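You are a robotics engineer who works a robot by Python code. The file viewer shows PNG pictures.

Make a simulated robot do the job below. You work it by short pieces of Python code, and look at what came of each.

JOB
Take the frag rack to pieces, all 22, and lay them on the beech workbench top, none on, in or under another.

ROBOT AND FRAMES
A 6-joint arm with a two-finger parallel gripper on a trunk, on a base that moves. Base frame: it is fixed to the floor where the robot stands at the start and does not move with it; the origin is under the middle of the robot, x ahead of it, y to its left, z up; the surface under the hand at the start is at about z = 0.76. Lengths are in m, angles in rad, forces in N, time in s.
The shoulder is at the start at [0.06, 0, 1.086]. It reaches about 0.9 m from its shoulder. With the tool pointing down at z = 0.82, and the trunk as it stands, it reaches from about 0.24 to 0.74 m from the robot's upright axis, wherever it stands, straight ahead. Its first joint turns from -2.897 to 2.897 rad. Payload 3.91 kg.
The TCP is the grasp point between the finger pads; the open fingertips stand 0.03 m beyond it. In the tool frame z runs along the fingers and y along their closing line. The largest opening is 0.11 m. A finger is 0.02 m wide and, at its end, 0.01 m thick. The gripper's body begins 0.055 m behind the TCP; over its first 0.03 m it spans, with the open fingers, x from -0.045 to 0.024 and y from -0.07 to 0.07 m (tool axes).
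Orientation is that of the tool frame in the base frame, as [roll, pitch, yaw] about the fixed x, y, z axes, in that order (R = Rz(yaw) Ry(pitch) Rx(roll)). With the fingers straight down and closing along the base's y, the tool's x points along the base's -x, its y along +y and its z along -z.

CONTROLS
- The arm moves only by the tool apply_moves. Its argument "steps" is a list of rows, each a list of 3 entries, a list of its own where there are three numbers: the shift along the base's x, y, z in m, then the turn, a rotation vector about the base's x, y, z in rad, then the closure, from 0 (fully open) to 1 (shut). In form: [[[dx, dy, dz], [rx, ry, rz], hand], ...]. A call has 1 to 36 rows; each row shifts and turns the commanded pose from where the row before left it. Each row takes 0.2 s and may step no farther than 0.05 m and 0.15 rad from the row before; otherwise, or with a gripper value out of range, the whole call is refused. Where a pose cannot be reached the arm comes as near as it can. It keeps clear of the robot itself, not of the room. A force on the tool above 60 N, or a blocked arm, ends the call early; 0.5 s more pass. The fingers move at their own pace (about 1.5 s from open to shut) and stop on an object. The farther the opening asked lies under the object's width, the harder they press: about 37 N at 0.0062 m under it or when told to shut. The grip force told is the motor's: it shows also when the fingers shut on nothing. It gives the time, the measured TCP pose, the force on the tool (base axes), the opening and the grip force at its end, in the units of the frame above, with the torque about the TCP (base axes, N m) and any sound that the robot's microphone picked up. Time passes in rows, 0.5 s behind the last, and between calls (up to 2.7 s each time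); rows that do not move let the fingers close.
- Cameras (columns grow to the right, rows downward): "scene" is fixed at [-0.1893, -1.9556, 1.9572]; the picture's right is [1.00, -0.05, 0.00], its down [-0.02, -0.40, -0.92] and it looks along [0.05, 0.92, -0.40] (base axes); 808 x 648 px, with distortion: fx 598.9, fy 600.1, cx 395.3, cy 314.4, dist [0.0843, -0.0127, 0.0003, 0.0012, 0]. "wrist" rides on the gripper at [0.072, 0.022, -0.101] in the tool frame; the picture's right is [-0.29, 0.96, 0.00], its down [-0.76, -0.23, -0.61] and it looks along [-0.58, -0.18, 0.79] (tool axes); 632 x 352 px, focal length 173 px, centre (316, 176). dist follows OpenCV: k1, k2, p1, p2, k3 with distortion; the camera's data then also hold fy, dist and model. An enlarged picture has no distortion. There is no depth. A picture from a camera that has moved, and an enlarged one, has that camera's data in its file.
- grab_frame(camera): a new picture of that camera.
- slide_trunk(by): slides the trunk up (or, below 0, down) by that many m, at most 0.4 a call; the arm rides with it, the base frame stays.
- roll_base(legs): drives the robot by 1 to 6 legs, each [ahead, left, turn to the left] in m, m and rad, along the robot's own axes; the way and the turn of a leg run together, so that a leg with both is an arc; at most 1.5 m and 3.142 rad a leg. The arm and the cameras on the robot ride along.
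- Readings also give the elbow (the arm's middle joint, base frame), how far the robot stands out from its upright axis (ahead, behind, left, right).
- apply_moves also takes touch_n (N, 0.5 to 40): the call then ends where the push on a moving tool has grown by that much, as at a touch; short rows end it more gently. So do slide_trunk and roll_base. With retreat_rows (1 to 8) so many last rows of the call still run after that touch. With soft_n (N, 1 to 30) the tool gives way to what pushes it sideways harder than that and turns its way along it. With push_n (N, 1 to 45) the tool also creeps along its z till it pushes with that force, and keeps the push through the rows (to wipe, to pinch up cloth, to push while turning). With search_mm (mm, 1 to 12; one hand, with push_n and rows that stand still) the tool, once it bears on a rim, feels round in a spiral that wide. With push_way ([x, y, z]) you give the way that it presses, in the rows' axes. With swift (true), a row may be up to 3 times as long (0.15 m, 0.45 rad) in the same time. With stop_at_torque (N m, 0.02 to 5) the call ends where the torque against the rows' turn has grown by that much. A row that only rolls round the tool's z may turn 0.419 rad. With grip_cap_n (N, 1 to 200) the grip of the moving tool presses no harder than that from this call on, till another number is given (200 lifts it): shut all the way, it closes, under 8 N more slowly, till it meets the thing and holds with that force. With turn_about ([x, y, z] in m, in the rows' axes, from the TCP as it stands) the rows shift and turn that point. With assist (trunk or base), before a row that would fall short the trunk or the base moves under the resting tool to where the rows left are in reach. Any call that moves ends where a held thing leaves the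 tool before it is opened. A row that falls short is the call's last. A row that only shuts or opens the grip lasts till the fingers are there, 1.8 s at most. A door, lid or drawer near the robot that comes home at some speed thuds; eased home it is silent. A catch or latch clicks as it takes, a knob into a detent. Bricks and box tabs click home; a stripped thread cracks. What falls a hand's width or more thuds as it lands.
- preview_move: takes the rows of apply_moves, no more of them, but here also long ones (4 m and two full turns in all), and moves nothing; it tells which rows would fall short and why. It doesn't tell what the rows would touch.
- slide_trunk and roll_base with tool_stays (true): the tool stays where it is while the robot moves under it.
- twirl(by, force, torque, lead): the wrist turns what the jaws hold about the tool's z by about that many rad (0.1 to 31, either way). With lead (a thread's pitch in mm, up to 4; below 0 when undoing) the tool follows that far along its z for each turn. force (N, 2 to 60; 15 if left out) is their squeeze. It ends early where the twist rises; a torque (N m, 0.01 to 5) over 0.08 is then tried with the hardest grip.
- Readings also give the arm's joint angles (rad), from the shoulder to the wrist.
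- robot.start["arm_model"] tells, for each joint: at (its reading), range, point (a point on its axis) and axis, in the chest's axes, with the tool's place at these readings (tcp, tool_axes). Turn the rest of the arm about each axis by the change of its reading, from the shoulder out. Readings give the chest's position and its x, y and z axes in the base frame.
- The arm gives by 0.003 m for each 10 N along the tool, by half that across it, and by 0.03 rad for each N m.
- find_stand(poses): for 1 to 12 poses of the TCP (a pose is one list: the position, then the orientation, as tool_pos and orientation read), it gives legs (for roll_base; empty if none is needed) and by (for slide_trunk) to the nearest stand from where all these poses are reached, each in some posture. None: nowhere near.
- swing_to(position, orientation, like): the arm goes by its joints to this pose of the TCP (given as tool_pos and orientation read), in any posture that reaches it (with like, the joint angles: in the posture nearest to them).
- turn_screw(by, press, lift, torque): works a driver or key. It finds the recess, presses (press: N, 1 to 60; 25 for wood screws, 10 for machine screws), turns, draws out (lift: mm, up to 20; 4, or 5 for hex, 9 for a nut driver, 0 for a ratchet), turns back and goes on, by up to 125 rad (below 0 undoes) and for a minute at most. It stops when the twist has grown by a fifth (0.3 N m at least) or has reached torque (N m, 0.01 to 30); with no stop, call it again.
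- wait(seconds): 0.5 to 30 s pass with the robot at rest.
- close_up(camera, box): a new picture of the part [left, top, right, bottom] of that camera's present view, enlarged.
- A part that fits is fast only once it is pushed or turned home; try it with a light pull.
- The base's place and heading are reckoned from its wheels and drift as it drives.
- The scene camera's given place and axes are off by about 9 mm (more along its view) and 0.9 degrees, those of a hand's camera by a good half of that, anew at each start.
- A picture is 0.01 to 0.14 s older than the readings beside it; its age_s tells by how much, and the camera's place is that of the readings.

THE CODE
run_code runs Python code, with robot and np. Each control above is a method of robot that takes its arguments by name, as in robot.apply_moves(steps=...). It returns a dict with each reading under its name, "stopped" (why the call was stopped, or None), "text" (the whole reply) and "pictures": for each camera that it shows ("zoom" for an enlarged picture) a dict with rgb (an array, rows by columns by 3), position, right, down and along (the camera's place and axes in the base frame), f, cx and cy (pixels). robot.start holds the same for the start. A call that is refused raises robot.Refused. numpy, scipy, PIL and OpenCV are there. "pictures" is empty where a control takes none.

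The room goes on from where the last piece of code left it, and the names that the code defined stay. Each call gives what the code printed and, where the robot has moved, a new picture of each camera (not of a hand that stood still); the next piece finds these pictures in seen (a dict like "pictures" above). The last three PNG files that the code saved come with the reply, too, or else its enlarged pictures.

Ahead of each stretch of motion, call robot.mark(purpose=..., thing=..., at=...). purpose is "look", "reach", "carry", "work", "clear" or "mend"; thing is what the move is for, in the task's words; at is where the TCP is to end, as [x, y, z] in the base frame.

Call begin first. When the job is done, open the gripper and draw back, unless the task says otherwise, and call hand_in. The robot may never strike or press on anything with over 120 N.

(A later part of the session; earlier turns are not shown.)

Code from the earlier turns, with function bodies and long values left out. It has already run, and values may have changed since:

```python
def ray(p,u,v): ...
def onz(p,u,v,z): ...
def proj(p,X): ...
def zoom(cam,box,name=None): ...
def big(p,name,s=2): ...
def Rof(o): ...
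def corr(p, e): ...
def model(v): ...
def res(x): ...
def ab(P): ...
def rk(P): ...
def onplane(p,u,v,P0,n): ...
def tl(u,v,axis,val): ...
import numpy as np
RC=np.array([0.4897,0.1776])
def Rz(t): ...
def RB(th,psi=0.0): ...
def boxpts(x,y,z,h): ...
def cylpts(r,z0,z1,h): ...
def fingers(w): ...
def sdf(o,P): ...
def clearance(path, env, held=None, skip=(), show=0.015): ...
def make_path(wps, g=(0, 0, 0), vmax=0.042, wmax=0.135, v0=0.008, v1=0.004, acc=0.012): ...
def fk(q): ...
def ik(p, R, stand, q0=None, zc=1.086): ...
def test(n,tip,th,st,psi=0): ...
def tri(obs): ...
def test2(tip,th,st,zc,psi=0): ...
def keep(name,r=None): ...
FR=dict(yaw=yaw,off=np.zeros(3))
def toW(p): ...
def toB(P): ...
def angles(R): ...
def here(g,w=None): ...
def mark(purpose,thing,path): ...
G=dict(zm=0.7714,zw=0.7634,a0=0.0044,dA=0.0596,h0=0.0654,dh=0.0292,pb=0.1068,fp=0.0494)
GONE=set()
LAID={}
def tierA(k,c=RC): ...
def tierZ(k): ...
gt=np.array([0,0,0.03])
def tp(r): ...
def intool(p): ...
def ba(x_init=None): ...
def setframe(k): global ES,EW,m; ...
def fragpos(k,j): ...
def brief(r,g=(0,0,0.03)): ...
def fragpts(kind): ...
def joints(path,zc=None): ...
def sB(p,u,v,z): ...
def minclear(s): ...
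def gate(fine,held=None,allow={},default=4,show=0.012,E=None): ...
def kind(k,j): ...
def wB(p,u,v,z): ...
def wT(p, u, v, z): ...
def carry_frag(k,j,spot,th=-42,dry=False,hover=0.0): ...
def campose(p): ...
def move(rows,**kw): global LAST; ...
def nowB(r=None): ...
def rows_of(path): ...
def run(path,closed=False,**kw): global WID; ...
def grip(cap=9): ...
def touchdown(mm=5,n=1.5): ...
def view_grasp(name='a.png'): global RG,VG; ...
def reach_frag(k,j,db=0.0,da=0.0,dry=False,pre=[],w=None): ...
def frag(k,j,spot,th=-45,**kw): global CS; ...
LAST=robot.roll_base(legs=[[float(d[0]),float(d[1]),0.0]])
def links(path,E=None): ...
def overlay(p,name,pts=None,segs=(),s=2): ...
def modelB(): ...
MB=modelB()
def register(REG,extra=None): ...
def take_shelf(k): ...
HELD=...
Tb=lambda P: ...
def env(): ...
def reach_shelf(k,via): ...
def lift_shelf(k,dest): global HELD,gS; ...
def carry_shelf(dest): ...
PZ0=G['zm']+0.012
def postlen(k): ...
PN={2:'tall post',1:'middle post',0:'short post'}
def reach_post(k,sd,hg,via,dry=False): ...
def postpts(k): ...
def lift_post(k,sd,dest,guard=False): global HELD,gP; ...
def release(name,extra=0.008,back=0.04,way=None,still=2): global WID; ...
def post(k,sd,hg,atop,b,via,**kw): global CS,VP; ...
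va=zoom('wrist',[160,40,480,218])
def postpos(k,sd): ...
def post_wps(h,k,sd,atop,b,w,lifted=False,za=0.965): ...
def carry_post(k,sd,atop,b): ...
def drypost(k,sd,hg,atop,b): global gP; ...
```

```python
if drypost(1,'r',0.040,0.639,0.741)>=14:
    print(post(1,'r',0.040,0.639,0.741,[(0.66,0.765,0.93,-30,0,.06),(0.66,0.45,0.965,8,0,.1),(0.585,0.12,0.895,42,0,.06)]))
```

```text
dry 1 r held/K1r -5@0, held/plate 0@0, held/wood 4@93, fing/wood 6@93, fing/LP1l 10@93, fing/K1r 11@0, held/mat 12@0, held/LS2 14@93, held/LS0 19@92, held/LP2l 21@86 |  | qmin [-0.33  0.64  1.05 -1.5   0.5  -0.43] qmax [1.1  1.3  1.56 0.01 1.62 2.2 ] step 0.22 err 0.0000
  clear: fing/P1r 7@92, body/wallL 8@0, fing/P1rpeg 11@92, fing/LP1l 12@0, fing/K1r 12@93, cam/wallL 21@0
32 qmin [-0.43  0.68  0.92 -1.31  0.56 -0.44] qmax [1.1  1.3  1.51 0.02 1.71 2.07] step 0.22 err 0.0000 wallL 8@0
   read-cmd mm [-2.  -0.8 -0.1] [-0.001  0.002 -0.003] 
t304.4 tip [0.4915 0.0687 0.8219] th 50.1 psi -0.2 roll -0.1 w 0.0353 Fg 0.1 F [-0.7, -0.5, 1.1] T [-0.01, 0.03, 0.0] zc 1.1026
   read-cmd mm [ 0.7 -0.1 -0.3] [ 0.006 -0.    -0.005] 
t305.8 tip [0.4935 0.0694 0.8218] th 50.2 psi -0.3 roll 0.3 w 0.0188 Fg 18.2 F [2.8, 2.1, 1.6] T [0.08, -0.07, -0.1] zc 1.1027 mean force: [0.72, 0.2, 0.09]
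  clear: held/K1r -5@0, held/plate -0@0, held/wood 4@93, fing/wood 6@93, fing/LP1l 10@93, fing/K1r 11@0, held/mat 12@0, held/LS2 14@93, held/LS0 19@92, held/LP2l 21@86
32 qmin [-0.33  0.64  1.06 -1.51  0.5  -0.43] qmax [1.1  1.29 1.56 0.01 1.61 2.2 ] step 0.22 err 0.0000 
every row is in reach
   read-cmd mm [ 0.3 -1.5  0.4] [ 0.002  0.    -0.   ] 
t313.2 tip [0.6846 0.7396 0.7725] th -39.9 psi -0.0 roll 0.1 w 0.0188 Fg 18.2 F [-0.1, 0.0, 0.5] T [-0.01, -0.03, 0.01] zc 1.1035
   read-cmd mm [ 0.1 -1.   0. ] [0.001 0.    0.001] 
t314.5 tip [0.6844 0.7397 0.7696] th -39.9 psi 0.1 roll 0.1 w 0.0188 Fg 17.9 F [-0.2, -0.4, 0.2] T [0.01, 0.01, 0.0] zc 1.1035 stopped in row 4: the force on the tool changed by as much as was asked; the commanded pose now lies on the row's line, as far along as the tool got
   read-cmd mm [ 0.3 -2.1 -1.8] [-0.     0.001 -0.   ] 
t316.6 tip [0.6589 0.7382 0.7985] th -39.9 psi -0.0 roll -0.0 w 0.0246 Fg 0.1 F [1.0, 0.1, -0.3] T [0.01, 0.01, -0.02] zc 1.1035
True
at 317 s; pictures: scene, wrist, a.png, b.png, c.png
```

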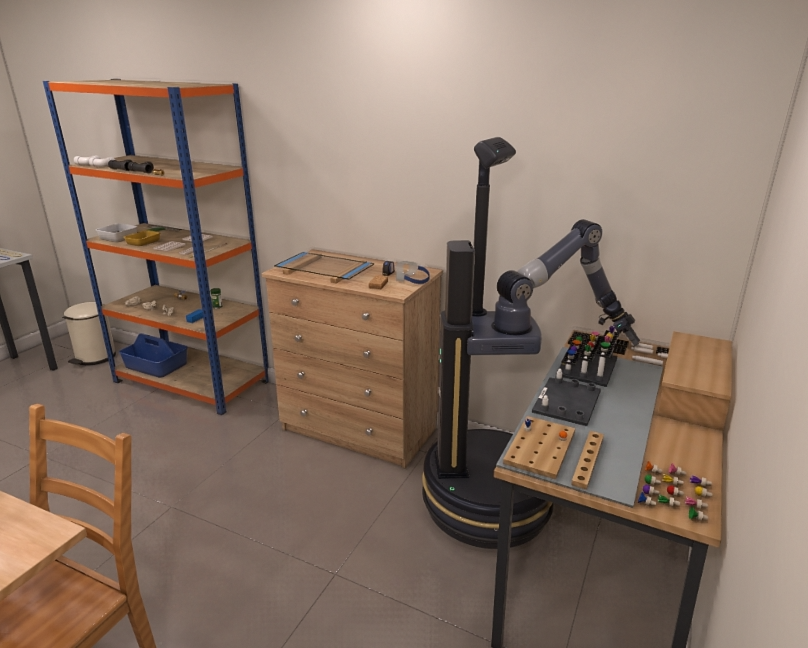

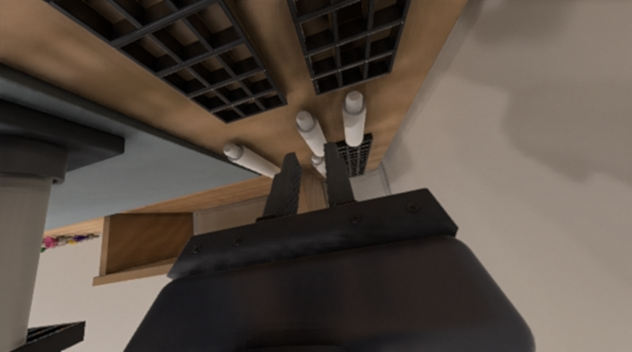

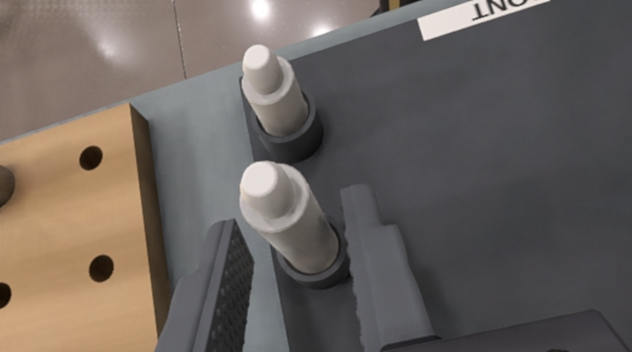

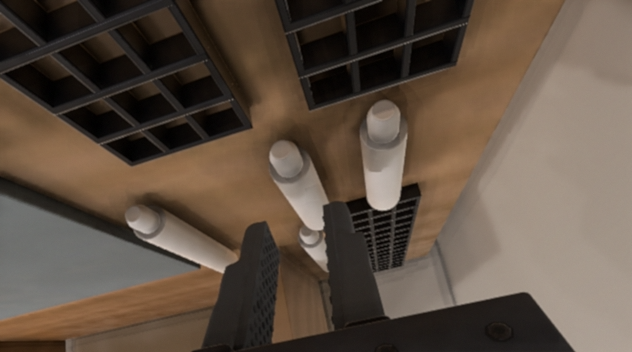

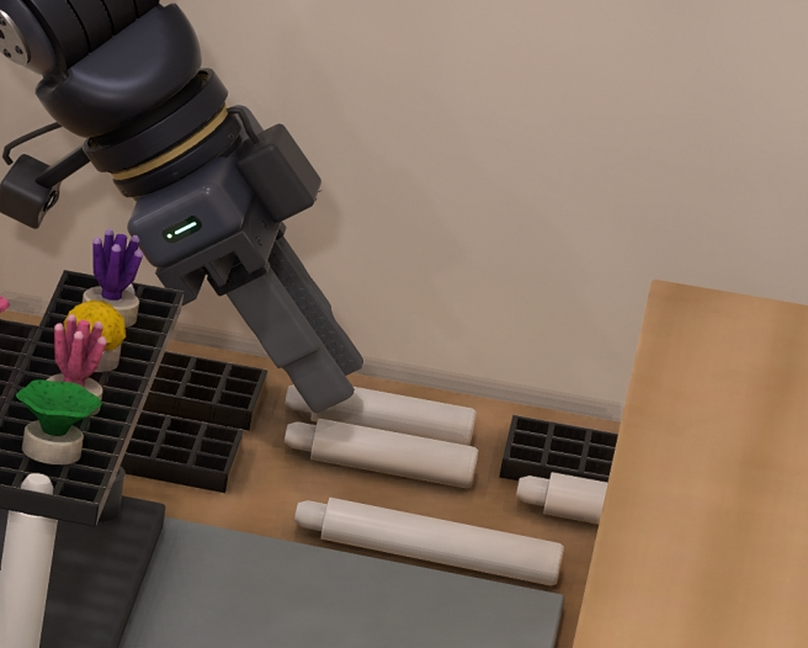

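```python
def postpos(k,sd): return np.array([tierA(k)+.001,RC[1]+(G['pb']+.002 if sd=='l' else -G['pb']+.0005),PZ0])
if drypost(0,'l',0.032,0.709,0.694)>=14:
    print(post(0,'l',0.032,0.709,0.694,[(0.665,0.73,0.93,-30,0,.06),(0.64,0.44,0.97,12,0,.08),(0.55,0.275,0.93,42,0,.05)]))
```

```text
dry 0 l held/K0l -7@0, held/plate 0@0, fing/K0l 3@0, held/wood 4@87, fing/wood 6@87, fing/LP2r 7@87, fing/LP2l 7@86, held/mat 12@0, fing/LP1r 13@87, held/LP2l 15@84, held/LP2r 17@84, held/riser 18@80, body/smpP1r 20@0, body/smpS1 22@0, body/smpS2 22@2 | smpS2 49@29, smpP2lpeg 50@0 | qmin [-0.2   0.65  1.27 -1.62  0.42 -0.14] qmax [0.74 1.23 1.66 0.02 1.53 2.19] step 0.23 err 0.0000
  clear: fing/K0l 4@78, fing/P0l 6@78, fing/P0lpeg 9@75, fing/LP1r 12@0, fing/LP1l 17@0, body/smpP1r 20@78, body/smpS2 22@69, body/smpS1 22@71, body/smpP2r 22@71, body/smpP1rpeg 23@77, body/smpP2rpeg 23@69, fing/plate 24@78
27 qmin [-0.37  0.66  1.37 -1.5   0.49 -0.15] qmax [0.74 1.13 1.63 0.03 1.55 2.23] step 0.26 err 0.0000 smpS2 49@26
   read-cmd mm [ 1.8  0.8 -0.5] [ 0.001 -0.002 -0.004] 
t322.6 tip [0.4358 0.2883 0.8135] th 49.9 psi -0.2 roll 0.1 w 0.0354 Fg 0.0 F [-0.3, 0.2, 0.4] T [-0.03, -0.02, -0.01] zc 1.1021
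   read-cmd mm [ 0.9  0.5 -0.6] [0.    0.003 0.   ] 
t323.8 tip [0.4353 0.288  0.8134] th 50.1 psi -0.0 roll -0.1 w 0.019 Fg 17.3 F [-1.3, -0.6, -0.1] T [-0.09, 0.02, 0.1] zc 1.1021 mean force: [-0.54, -0.75, 0.12]
  clear: held/K0l -7@1, held/plate -0@0, fing/K0l 3@0, held/wood 4@87, fing/wood 7@87, fing/LP2r 7@87, fing/LP2l 7@86, held/mat 12@0, fing/LP1r 14@87, held/LP2l 15@84, held/LP2r 17@84, held/riser 18@80, body/smpP1r 19@0, body/smpS1 21@3, body/smpS2 21@4
30 qmin [-0.2   0.65  1.27 -1.6   0.42 -0.14] qmax [0.74 1.22 1.66 0.02 1.53 2.17] step 0.23 err 0.0000 smpS2 49@0
every row is in reach
   read-cmd mm [ 0.1 -0.6 -1.1] [-0.005  0.    -0.004] 
t330.5 tip [0.7333 0.6932 0.7722] th -40.1 psi -0.2 roll -0.2 w 0.019 Fg 17.5 F [-0.4, 0.4, -0.1] T [0.0, 0.02, 0.0] zc 1.1026
   read-cmd mm [0.4 0.2 0. ] [-0.003  0.    -0.003] 
t331.9 tip [0.7337 0.6938 0.7692] th -40.1 psi -0.2 roll -0.2 w 0.0189 Fg 18.0 F [-1.3, 0.7, 0.5] T [-0.03, -0.01, 0.0] zc 1.1026 stopped in row 4: the force on the tool changed by as much as was asked; the commanded pose now lies on the row's line, as far along as the tool got
   read-cmd mm [-1.9  0.3 -0.6] [-0.005  0.002 -0.001] 
t334.0 tip [0.7058 0.6941 0.7992] th -40.1 psi -0.2 roll -0.3 w 0.0248 Fg 0.0 F [-1.1, 0.8, 0.5] T [0.0, 0.02, 0.0] zc 1.1026
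True
at 334 s; pictures: scene, wrist, a.png, b.png, c.png
```

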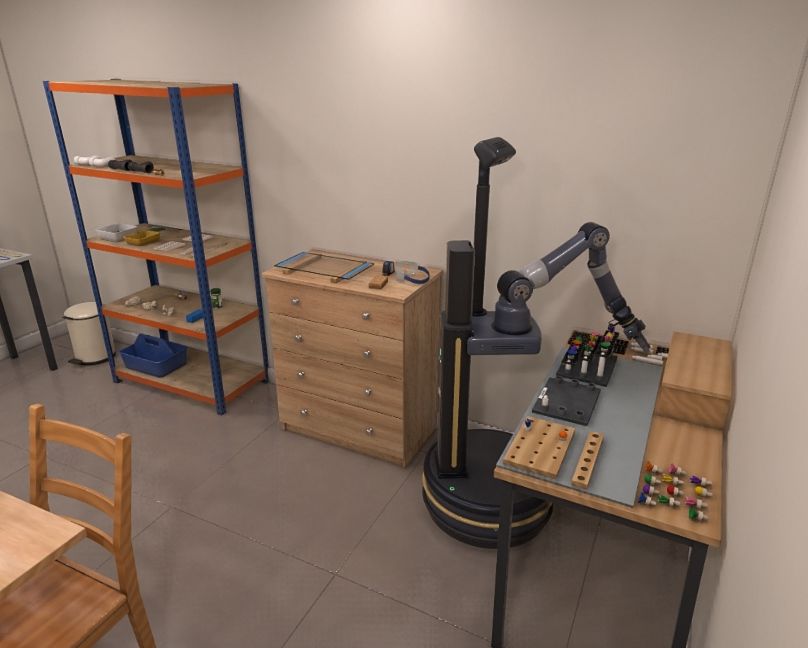

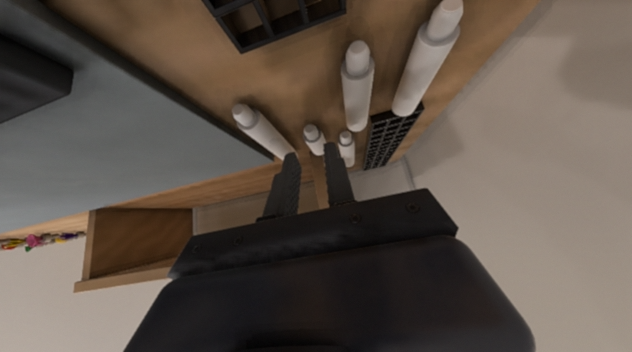

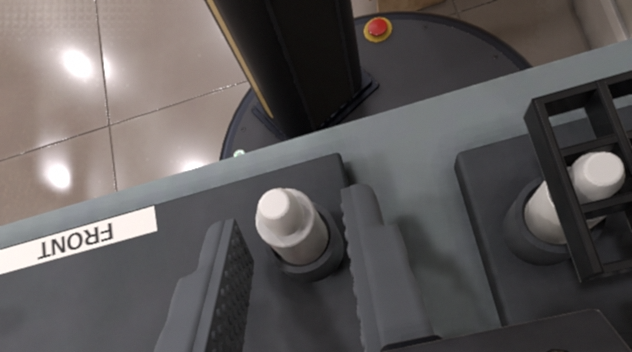

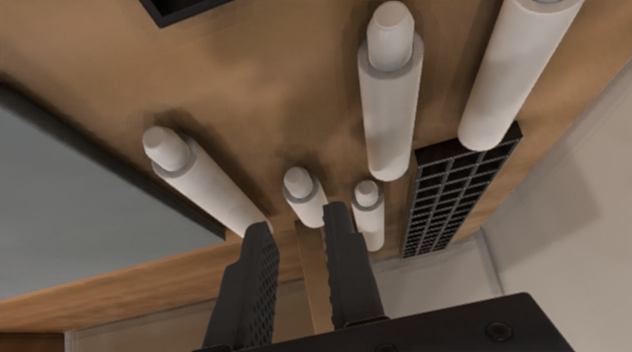

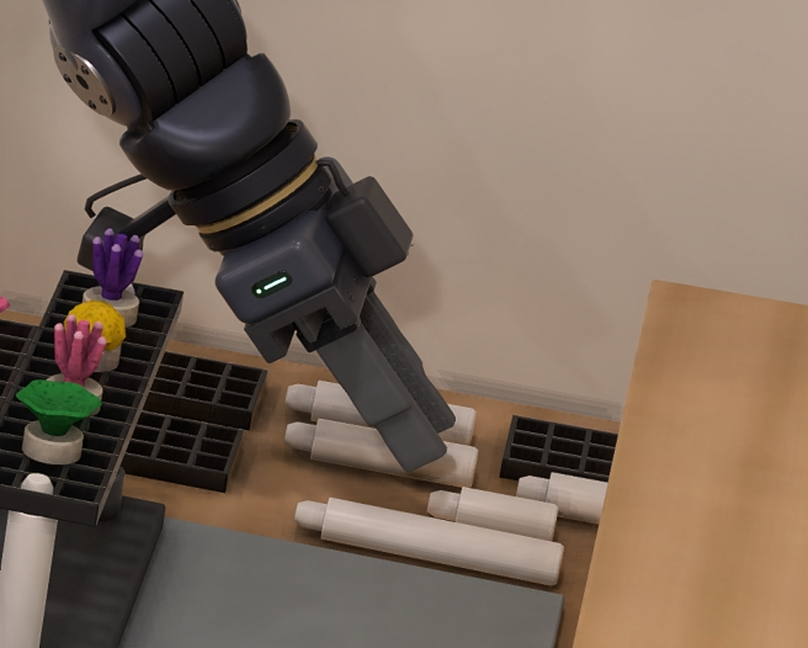

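```python
if drypost(0,'r',0.032,0.637,0.698)>=14:
    print(post(0,'r',0.032,0.637,0.698,[(0.69,0.69,0.935,-28,0,.06),(0.65,0.42,0.965,10,0,.1),(0.53,0.12,0.89,42,0,.06)]))
```

```text
dry 0 r held/K0r -5@0, held/plate 0@0, fing/K0r 3@0, held/wood 4@93, fing/wood 6@93, fing/LP1r 11@93, held/mat 12@0, fing/LP2r 12@88, held/LP0l 16@87, held/LS0 17@91, held/LP2r 21@90, fing/LS0 22@93 |  | qmin [-0.3   0.64  1.16 -1.77  0.47 -0.41] qmax [1.17 1.24 1.64 0.01 1.55 2.47] step 0.28 err 0.0000
  clear: fing/K0r 5@90, fing/P0r 7@90, fing/P0rpeg 11@87, fing/LP2r 13@0, fing/LP0l 16@0, fing/LP1r 19@0, fing/plate 24@90
31 qmin [-0.22  0.67  1.16 -1.61  0.42 -0.41] qmax [1.17 1.24 1.53 0.01 1.56 2.22] step 0.27 err 0.0000 
   read-cmd mm [-0.9 -1.1  0. ] [ 0.004  0.003 -0.003] 
t340.9 tip [0.4329 0.0693 0.8141] th 50.2 psi -0.2 roll 0.1 w 0.0357 Fg 0.0 F [0.3, -0.4, 0.3] T [0.01, -0.03, -0.02] zc 1.1033
   read-cmd mm [-0.2  0.1  0.3] [-0.     0.001 -0.005] 
t342.3 tip [0.4335 0.0702 0.8144] th 50.1 psi -0.3 roll -0.0 w 0.0184 Fg 17.9 F [1.5, 1.7, -0.9] T [0.05, -0.08, -0.03] zc 1.1033 mean force: [-0.13, 0.23, 0.07]
  clear: held/K0r -5@1, held/plate -0@0, fing/K0r 3@0, held/wood 4@93, fing/wood 6@93, fing/LP1r 11@93, held/mat 12@0, fing/LP2r 12@88, held/LP0l 16@87, held/LS0 17@91, held/LP2r 21@90, fing/LS0 21@93
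32 qmin [-0.3   0.64  1.17 -1.76  0.48 -0.41] qmax [1.16 1.24 1.63 0.01 1.55 2.46] step 0.28 err 0.0000 
every row is in reach
   read-cmd mm [-0.3  0.2 -0.2] [-0.003 -0.001 -0.002] 
t349.3 tip [0.6606 0.6981 0.772 ] th -40.1 psi -0.1 roll -0.1 w 0.0184 Fg 17.6 F [0.8, 1.2, 0.0] T [-0.01, 0.04, 0.0] zc 1.1037
   read-cmd mm [0.2 0.2 0. ] [-0.002 -0.    -0.002] 
t350.5 tip [0.6611 0.6981 0.7682] th -40.1 psi -0.1 roll -0.1 w 0.0184 Fg 17.1 F [0.7, -0.3, -0.3] T [0.01, 0.02, -0.01] zc 1.1036 stopped in row 3: the force on the tool changed by as much as was asked; the commanded pose now lies on the row's line, as far along as the tool got
   read-cmd mm [ 0.2 -0.5  0.9] [-0.005  0.    -0.002] 
t352.4 tip [0.6354 0.6975 0.7997] th -40.2 psi -0.2 roll -0.2 w 0.0247 Fg 0.0 F [-0.2, 0.5, -0.1] T [0.02, 0.01, 0.01] zc 1.1036
True
at 352 s; pictures: scene, wrist, a.png, b.png, c.png
```

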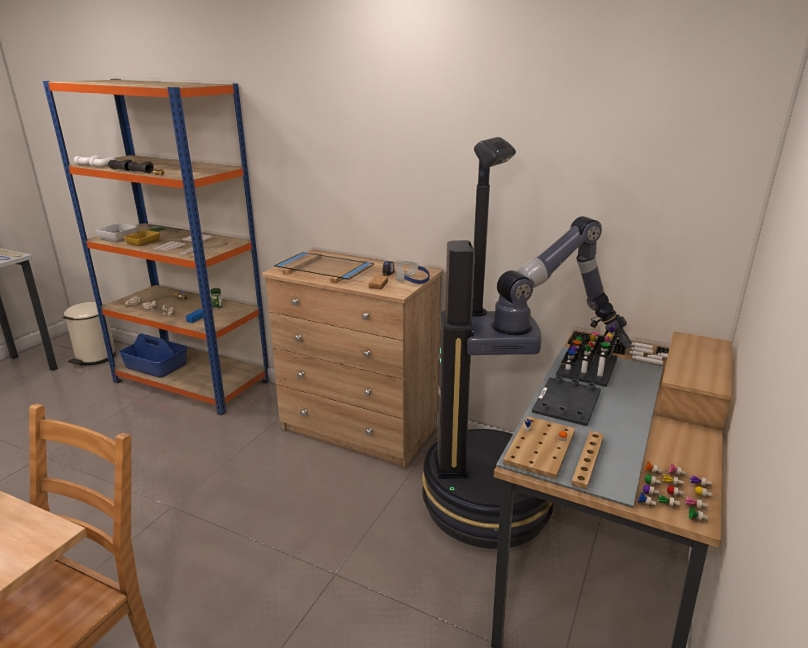

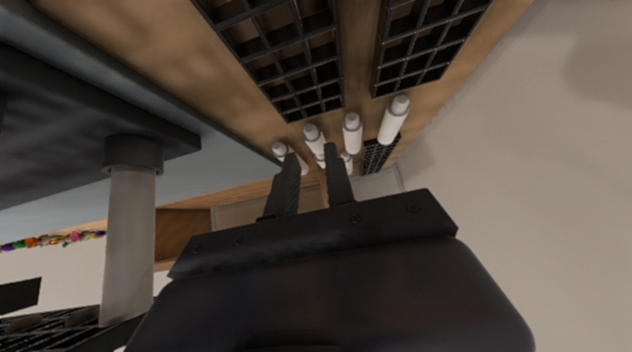

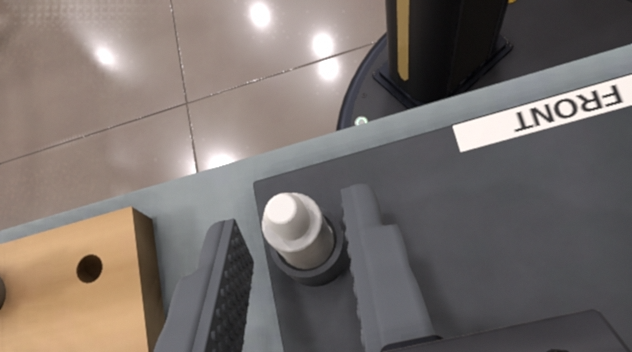

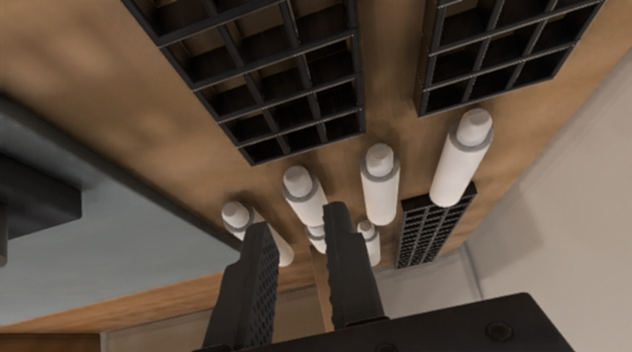

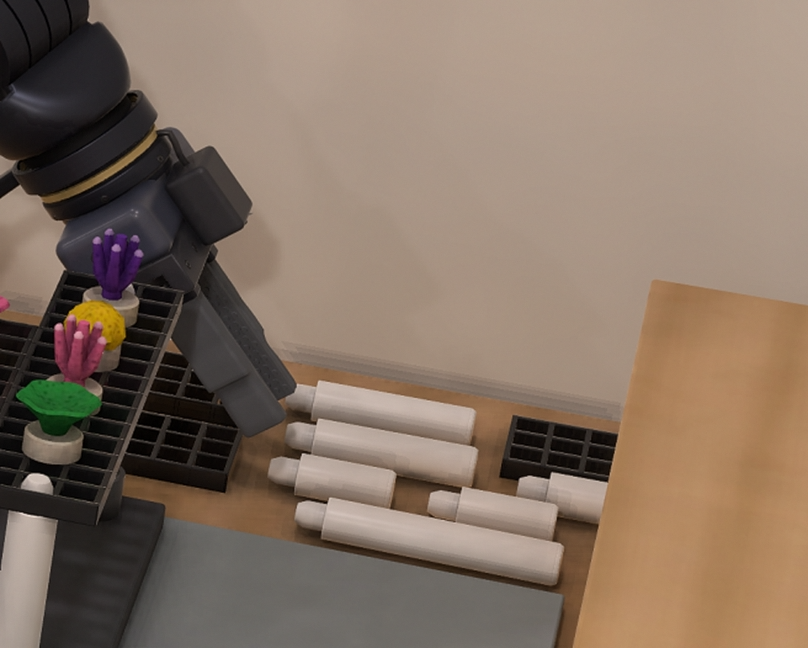

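```python
for st_ in ((0.17,0.10),(0.185,0.12),(0.185,0.17),(0.19,0.22),(0.15,0.05)):
    for th in (0,-10):
        for zc in (1.103,1.03):
            o=[]
            for tip in ((0.4945,0.07,0.784),(0.4945,0.07,0.83),(0.8815,-0.0135,0.81),(0.8815,-0.0135,0.774)):
                q,e=ik(np.array(tip)-RB(th)@gt,RB(th),st_,zc=zc); o.append(f'e{q[2]:.2f} r{q[3]:.2f} p{q[4]:.2f} {e:.3f} |')
            print(st_,th,zc,*o)
s=zoom('scene',[522,355,632,443],'c.png'); s2_=zoom('scene',[630,400,740,488],'b.png')
print([sB(s,u,v,G['zm']+.012) for u,v in ()])
```

```text
(0.17, 0.1) 0 1.103 e2.12 r0.00 p0.14 0.000 | e2.15 r0.00 p0.27 0.000 | e0.36 r0.00 p1.30 0.000 | e0.32 r0.00 p1.27 0.000 |
(0.17, 0.1) 0 1.03 e2.16 r0.00 p0.36 0.000 | e2.15 r0.00 p0.53 0.000 | e0.39 r0.00 p1.39 0.000 | e0.39 r0.00 p1.34 0.000 |
(0.17, 0.1) -10 1.103 e2.23 r-0.26 p-0.17 0.000 | e2.27 r1.79 p0.04 0.000 | e0.69 r0.05 p0.94 0.000 | e0.66 r0.05 p0.90 0.000 |
(0.17, 0.1) -10 1.03 e2.28 r0.43 p0.10 0.000 | e2.27 r0.15 p0.29 0.000 | e0.71 r0.05 p1.05 0.000 | e0.71 r0.05 p0.99 0.000 |
(0.185, 0.12) 0 1.103 e2.15 r0.00 p0.11 0.000 | e2.18 r0.00 p0.25 0.000 | e0.46 r0.00 p1.24 0.000 | e0.42 r0.00 p1.21 0.000 |
(0.185, 0.12) 0 1.03 e2.19 r0.00 p0.34 0.000 | e2.18 r0.00 p0.52 0.000 | e0.48 r0.00 p1.34 0.000 | e0.48 r0.00 p1.29 0.000 |
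(0.185, 0.12) -10 1.103 e2.26 r-0.31 p-0.20 0.000 | e2.29 r2.00 p0.07 0.000 | e0.76 r0.06 p0.91 0.000 | e0.73 r0.06 p0.87 0.000 |
(0.185, 0.12) -10 1.03 e2.30 r0.64 p0.10 0.000 | e2.30 r0.21 p0.29 0.000 | e0.77 r0.05 p1.02 0.000 | e0.77 r0.06 p0.96 0.000 |
(0.185, 0.17) 0 1.103 e2.09 r0.00 p0.16 0.000 | e2.12 r0.00 p0.30 0.000 | e0.32 r0.00 p1.32 0.000 | e0.27 r0.00 p1.29 0.000 |
(0.185, 0.17) 0 1.03 e2.13 r0.00 p0.38 0.000 | e2.12 r0.00 p0.55 0.000 | e0.35 r0.00 p1.41 0.000 | e0.34 r0.00 p1.36 0.000 |
(0.185, 0.17) -10 1.103 e2.19 r2.43 p0.14 0.000 | e2.23 r1.11 p0.10 0.000 | e0.66 r0.07 p0.97 0.000 | e0.62 r0.07 p0.93 0.000 |
(0.185, 0.17) -10 1.03 e2.24 r0.56 p0.17 0.000 | e2.23 r0.27 p0.34 0.000 | e0.68 r0.07 p1.07 0.000 | e0.67 r0.07 p1.02 0.000 |
(0.19, 0.22) 0 1.103 e2.02 r-0.00 p0.22 0.000 | e2.05 r-0.00 p0.35 0.000 | e0.14 r0.00 p1.42 0.000 | e0.05 r0.00 p1.41 0.000 |
(0.19, 0.22) 0 1.03 e2.06 r-0.00 p0.43 0.000 | e2.05 r-0.00 p0.58 0.000 | e0.18 r0.00 p1.50 0.000 | e0.17 r0.00 p1.45 0.000 |
(0.19, 0.22) -10 1.103 e2.12 r1.68 p0.11 0.000 | e2.15 r0.74 p0.17 0.000 | e0.55 r0.08 p1.03 0.000 | e0.52 r0.08 p1.00 0.000 |
(0.19, 0.22) -10 1.03 e2.16 r0.49 p0.24 0.000 | e2.16 r0.29 p0.40 0.000 | e0.57 r0.08 p1.13 0.000 | e0.57 r0.08 p1.08 0.000 |
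(0.15, 0.05) 0 1.103 e2.08 r0.00 p0.17 0.000 | e2.11 r0.00 p0.31 0.000 | e0.23 r0.00 p1.37 0.000 | e0.17 r0.00 p1.35 0.000 |
(0.15, 0.05) 0 1.03 e2.11 r0.00 p0.39 0.000 | e2.11 r0.00 p0.55 0.000 | e0.26 r0.00 p1.46 0.000 | e0.26 r0.00 p1.41 0.000 |
(0.15, 0.05) -10 1.103 e2.19 r-0.05 p-0.13 0.000 | e2.23 r0.35 p0.02 0.000 | e0.62 r0.03 p0.98 0.000 | e0.58 r0.03 p0.94 0.000 |
(0.15, 0.05) -10 1.03 e2.24 r0.06 p0.12 0.000 | e2.23 r0.02 p0.30 0.000 | e0.64 r0.03 p1.08 0.000 | e0.64 r0.03 p1.03 0.000 |
[]
at 352 s; pictures: c.png, b.png
```

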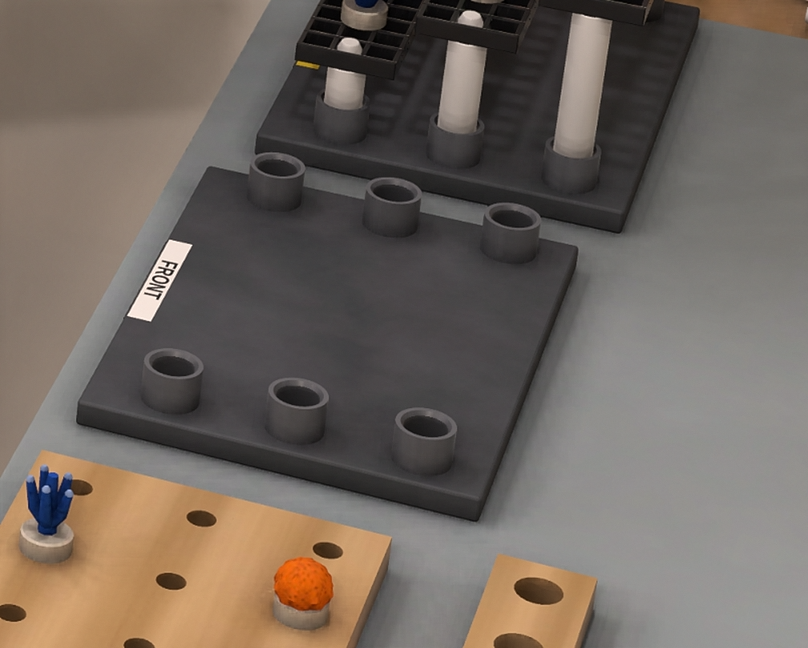

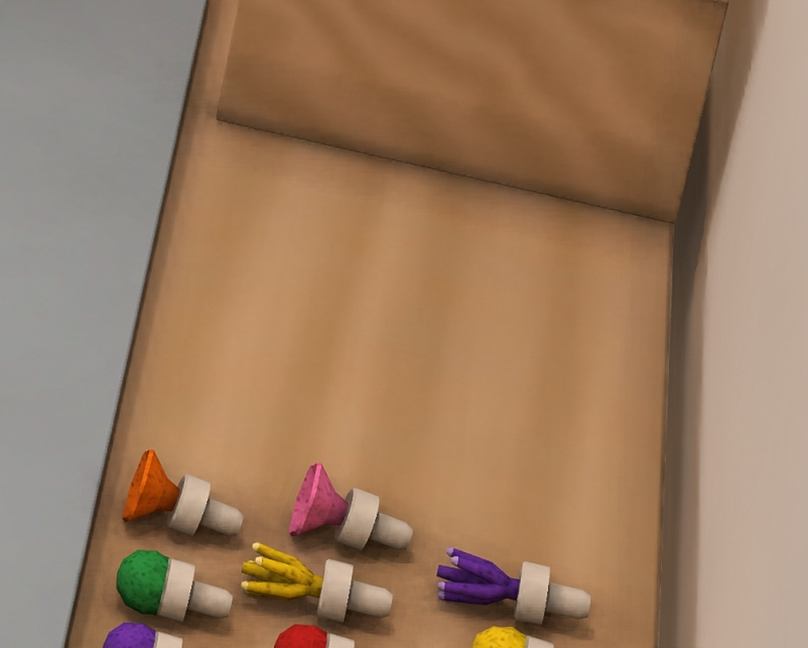

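```python
st=toB(np.r_[LAST['chest position'][:2],0]); db=np.array([0.178-st[0],0.12-st[1],0]); print(st,db)
sock=np.array([tierA(1)+.001,RC[1]-G['pb']+.0005,PZ0])
end=sock-db; end[2]=0.955
path,fine=make_path([here(gt),(0.635,0.70,0.945,-25,0,.04,.06),(0.57,0.50,0.98,-6,0,.048,.08),(*end,0,0,.048)],g=gt,v1=0.012)
gate(fine,show=.035,default=8); print(len(path),joints(path),links(path))
E=env(); E.pop('self'); p,R,w=path[-1]
gate([(p+db*t,R,w) for t in np.linspace(0,1,12)]+[(p+db-[0,0,.05*t],R,w) for t in np.linspace(0,1,4)],show=.05,default=15,E=E)
pv=robot.preview_move(steps=rows_of(path))['text']; print(pv)
assert 'every row' in pv
robot.mark(purpose='reach',thing='base plate',at=[float(v) for v in toW(sock+[0,0,0.032])])
run(path)
if not LAST['stopped']:
    d=Rz(-LAST['robot x, y, heading'][2])@Rz(FR['yaw'])@db
    LAST=robot.roll_base(legs=[[float(d[0]),float(d[1]),0.0]]); brief(LAST); print(LAST['robot x, y, heading'],LAST['stopped'])
    v6=zoom('wrist',[200,0,632,240]); 
    LAST=robot.slide_trunk(by=-0.05); brief(LAST); CMD=list(tp(LAST))
    v7=zoom('wrist',[200,0,632,240]); 
    st=toB(np.r_[LAST['chest position'][:2],0]); print(st); LAID['self']=('c',(st[0],st[1]),.195,.80,.88)
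    SK={f'K{k}{sd}':np.array([tierA(k),RC[1]+(1 if sd=='l' else -1)*G['pb'],G['zm']+.033]) for k in range(3) for sd in 'lr'}
    pts=[v for k,v in MB.items() if k[0]=='P' and k[-1]=='t']+list(SK.values())
    overlay(v6,'a.png',pts); overlay(v7,'b.png',pts)
```

```text
[0.158 0.356 0.   ] [ 0.02  -0.236  0.   ]
  clear: fing/LP0r 15@0, fing/LP1r 19@0, fing/LS0 23@0, fing/LP2r 29@0, fing/smpF23 30@25, fing/wood 33@0
19 qmin [-0.35  0.29  1.62 -1.74  0.45 -0.29] qmax [0.79 1.09 2.12 0.01 0.75 2.48] step 0.32 err 0.0000 
  clear: 
every row is in reach
   read-cmd mm [ 0.3 -0.2 -0.7] [ 0.006 -0.005  0.001] 
t356.9 tip [0.4756 0.3063 0.9543] th -0.1 psi 0.1 roll 0.4 w 0.0479 Fg 0.1 F [0.2, 0.0, -0.4] T [0.0, 0.0, 0.0] zc 1.1041
t358.7 tip [0.493  0.0733 0.9544] th -0.1 psi 0.1 roll 0.4 w 0.0479 Fg 0.0 F [0.1, -0.2, 0.2] T [-0.03, -0.02, -0.01] zc 1.1031
[0.217, 0.0254, -0.008] None
t359.9 tip [0.4944 0.0728 0.9048] th -0.1 psi -0.0 roll 0.4 w 0.0479 Fg 0.0 F [-0.3, -0.4, 0.4] T [0.02, 0.03, 0.03] zc 1.0516
[0.1749 0.1203 0.    ]
at 360 s; pictures: scene, wrist, a.png, b.png
```

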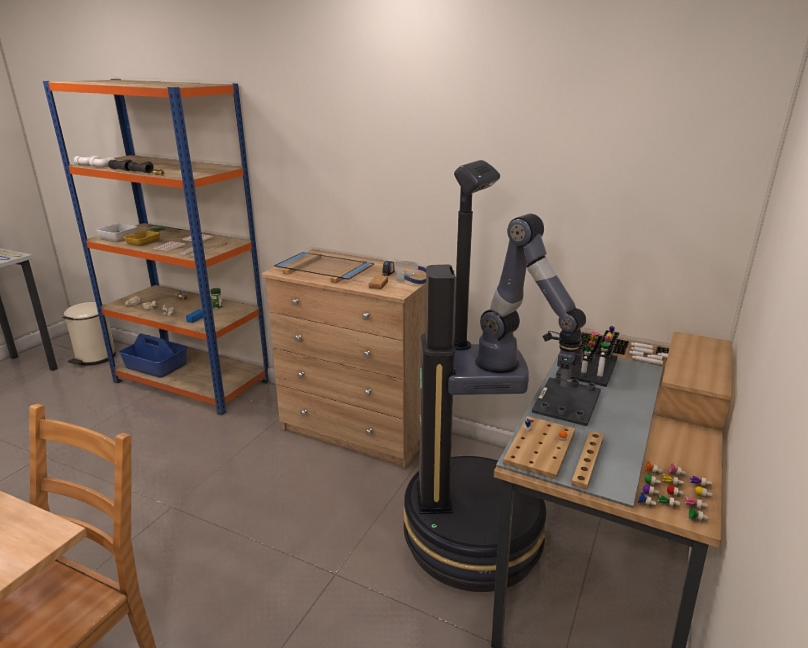

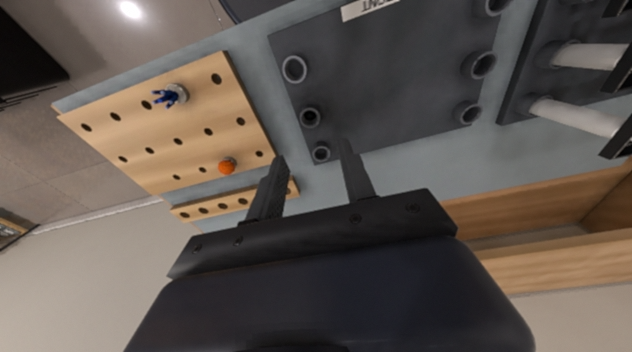

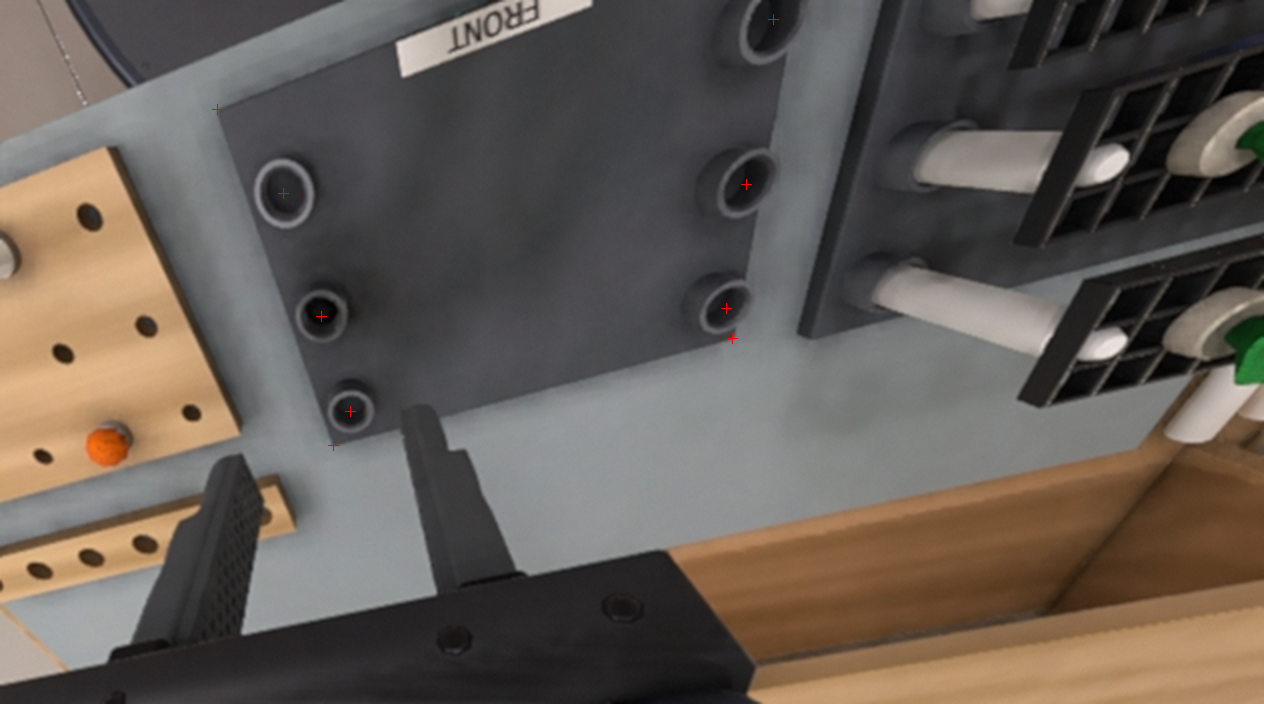

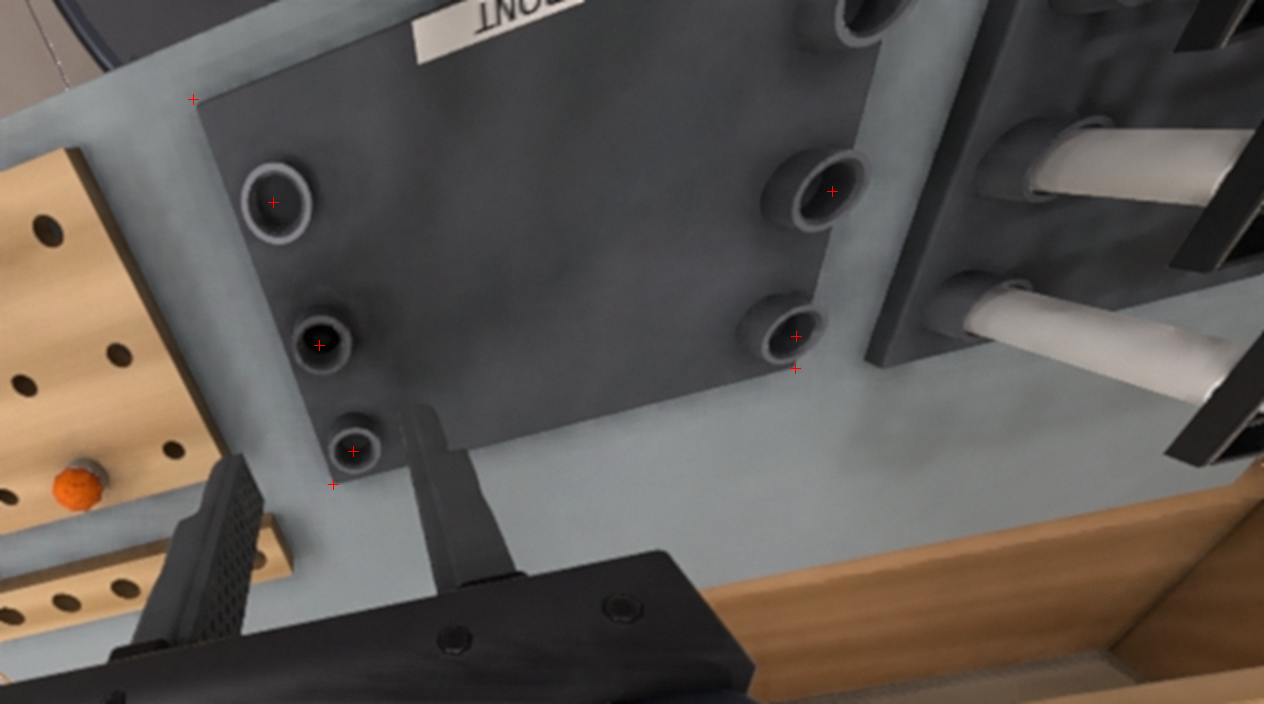

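```python
REG=[('v6',v6,dict(K0r=(284,193),K1r=(322,315),K2r=(351,410),K1l=(746,182),K2l=(725,307),Pfrt=(218,110),Pbrt=(334,445))),
('v7',v7,dict(K0r=(277,203),K1r=(322,344),K2r=(355,450),K1l=(830,190),K2l=(794,335),Pfrt=(196,103),Pbrt=(335,484)))]
ny,no,dz=register(REG,SK); FR2=dict(FR); FR['yaw']=ny; FR['off']=no
sock=np.array([tierA(1),RC[1]-G['pb'],PZ0])
path,fine=make_path([here(gt),(sock[0],sock[1],0.83,0,0,.046,.03),(sock[0],sock[1],PZ0+0.0022,0,0,.046)],g=gt,v1=0.003,vmax=0.03)
gate(fine,show=.025,default=4,allow={'fing/plate':1}); print(len(path),joints(path))
pv=robot.preview_move(steps=rows_of(path))['text']; print(pv)
assert 'every row' in pv
run(path)
a=zoom('wrist',[230,100,410,200],'a.png'); s=zoom('scene',[535,380,595,428],'c.png')
print(wB(a,0,0,.8))
```

```text
shift [ 0.0002  0.0006  0.0028 -0.0016] sd [0.0009 0.0009 0.0037 0.001 ] view [-0.0005  0.0004  0.0002  0.0001  0.0001  0.0001  0.0003  0.      0.0002 -0.0001  0.0001 -0.0003]
[ 0.2  0.3  0.   0.4  0.2  0.4 -0.3  0.4  0.2 -0.5  0.1 -0.3  0.  -0.5 -0.7  0.  -0.5  0.5 -0.1  0.4  0.5  0.4  0.5 -0.2 -0.  -0.6 -0.1 -0.1  0.
  0.1  0.2 -1.6 -0.2  0.2  0.1  0.2  0.1  0.2  0.2  0.   0.1 -0.2  0.2 -0.6]
  clear: fing/plate 2@24, fing/K1r 8@17, fing/mat 14@24, fing/wood 24@24
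9 qmin [ 0.78  0.29  2.12  0.    0.29 -0.29] qmax [ 0.79  0.7   2.16  0.    0.73 -0.28] step 0.09 err 0.0000
every row is in reach
   read-cmd mm [ 0.9 -0.3 -0.1] [ 0.001 -0.006 -0.002] 
t361.9 tip [0.4953 0.0696 0.7841] th -0.3 psi -0.1 roll 0.2 w 0.0465 Fg 0.0 F [0.1, 0.4, 0.1] T [-0.02, 0.03, 0.01] zc 1.0516
[0.4302 0.0331 0.8   ]
at 362 s; pictures: scene, wrist, a.png, c.png
```

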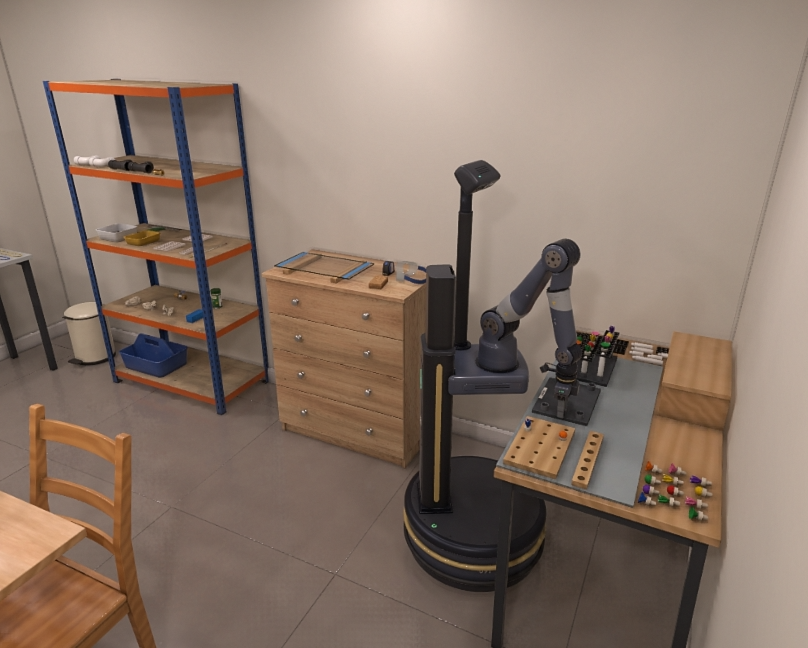

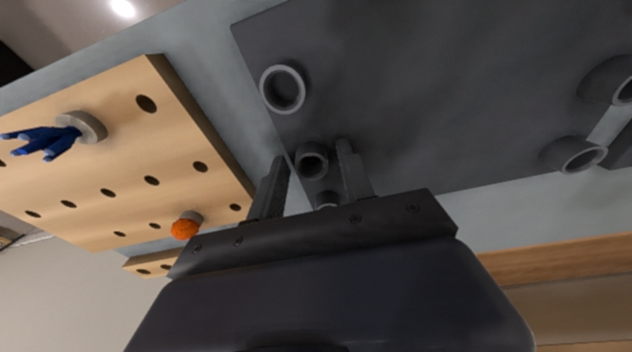

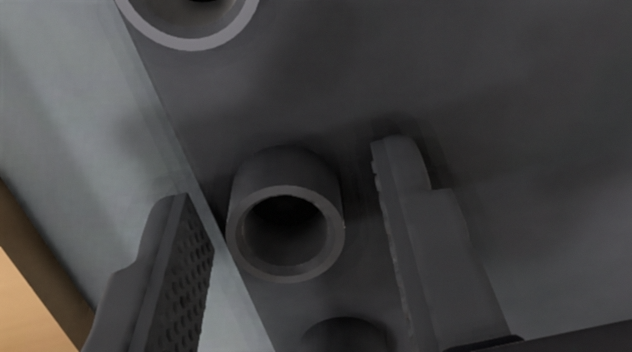

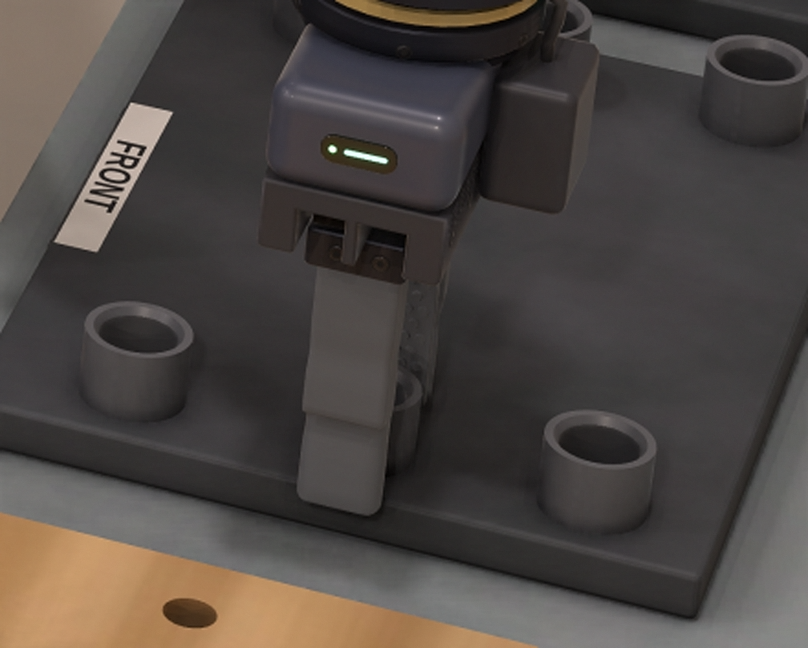

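```python
w=grip(200)
if 0.024<w<0.032:
    robot.mark(purpose='carry',thing='base plate',at=[float(v) for v in toW([0.8815,-0.0135,0.805])])
    move([[[0,0,0.004],[0,0,0],1.0]]*5+[[[0,0,0],[0,0,0],1.0]]*2,touch_n=20)
    print('F bench',Rz(FR['yaw']).T@np.array(LAST['ft_force']),'T bench',Rz(FR['yaw']).T@np.array(LAST['ft_torque']))
a=zoom('wrist',[200,0,632,240]); big(a,'a.png'); s=zoom('scene',[522,355,632,443]); big(s,'c.png')
```

```text
read-cmd mm [ 0.8 -1.1  0.9] [-0.    -0.006 -0.002] 
t362.7 tip [0.4955 0.0688 0.7851] th -0.4 psi -0.1 roll 0.2 w 0.0279 Fg 37.1 F [2.4, -0.9, 0.2] T [0.1, -0.09, 0.02] zc 1.0516 mean force: [0.32, -0.75, 0.17]
   read-cmd mm [-1.5  1.2  0.2] [-0.014  0.013  0.005] 
t364.3 tip [0.4931 0.0702 0.8046] th 0.1 psi 0.2 roll -1.0 w 0.029 Fg 36.9 F [1.4, 2.4, -14.7] T [-0.51, 0.24, 0.03] zc 1.0526 mean force: [0.93, 2.51, -13.54]
F bench [  0.0499   2.778  -14.7   ] T bench [-0.5623 -0.0396  0.03  ]
at 364 s; pictures: scene, wrist, a.png, c.png
```

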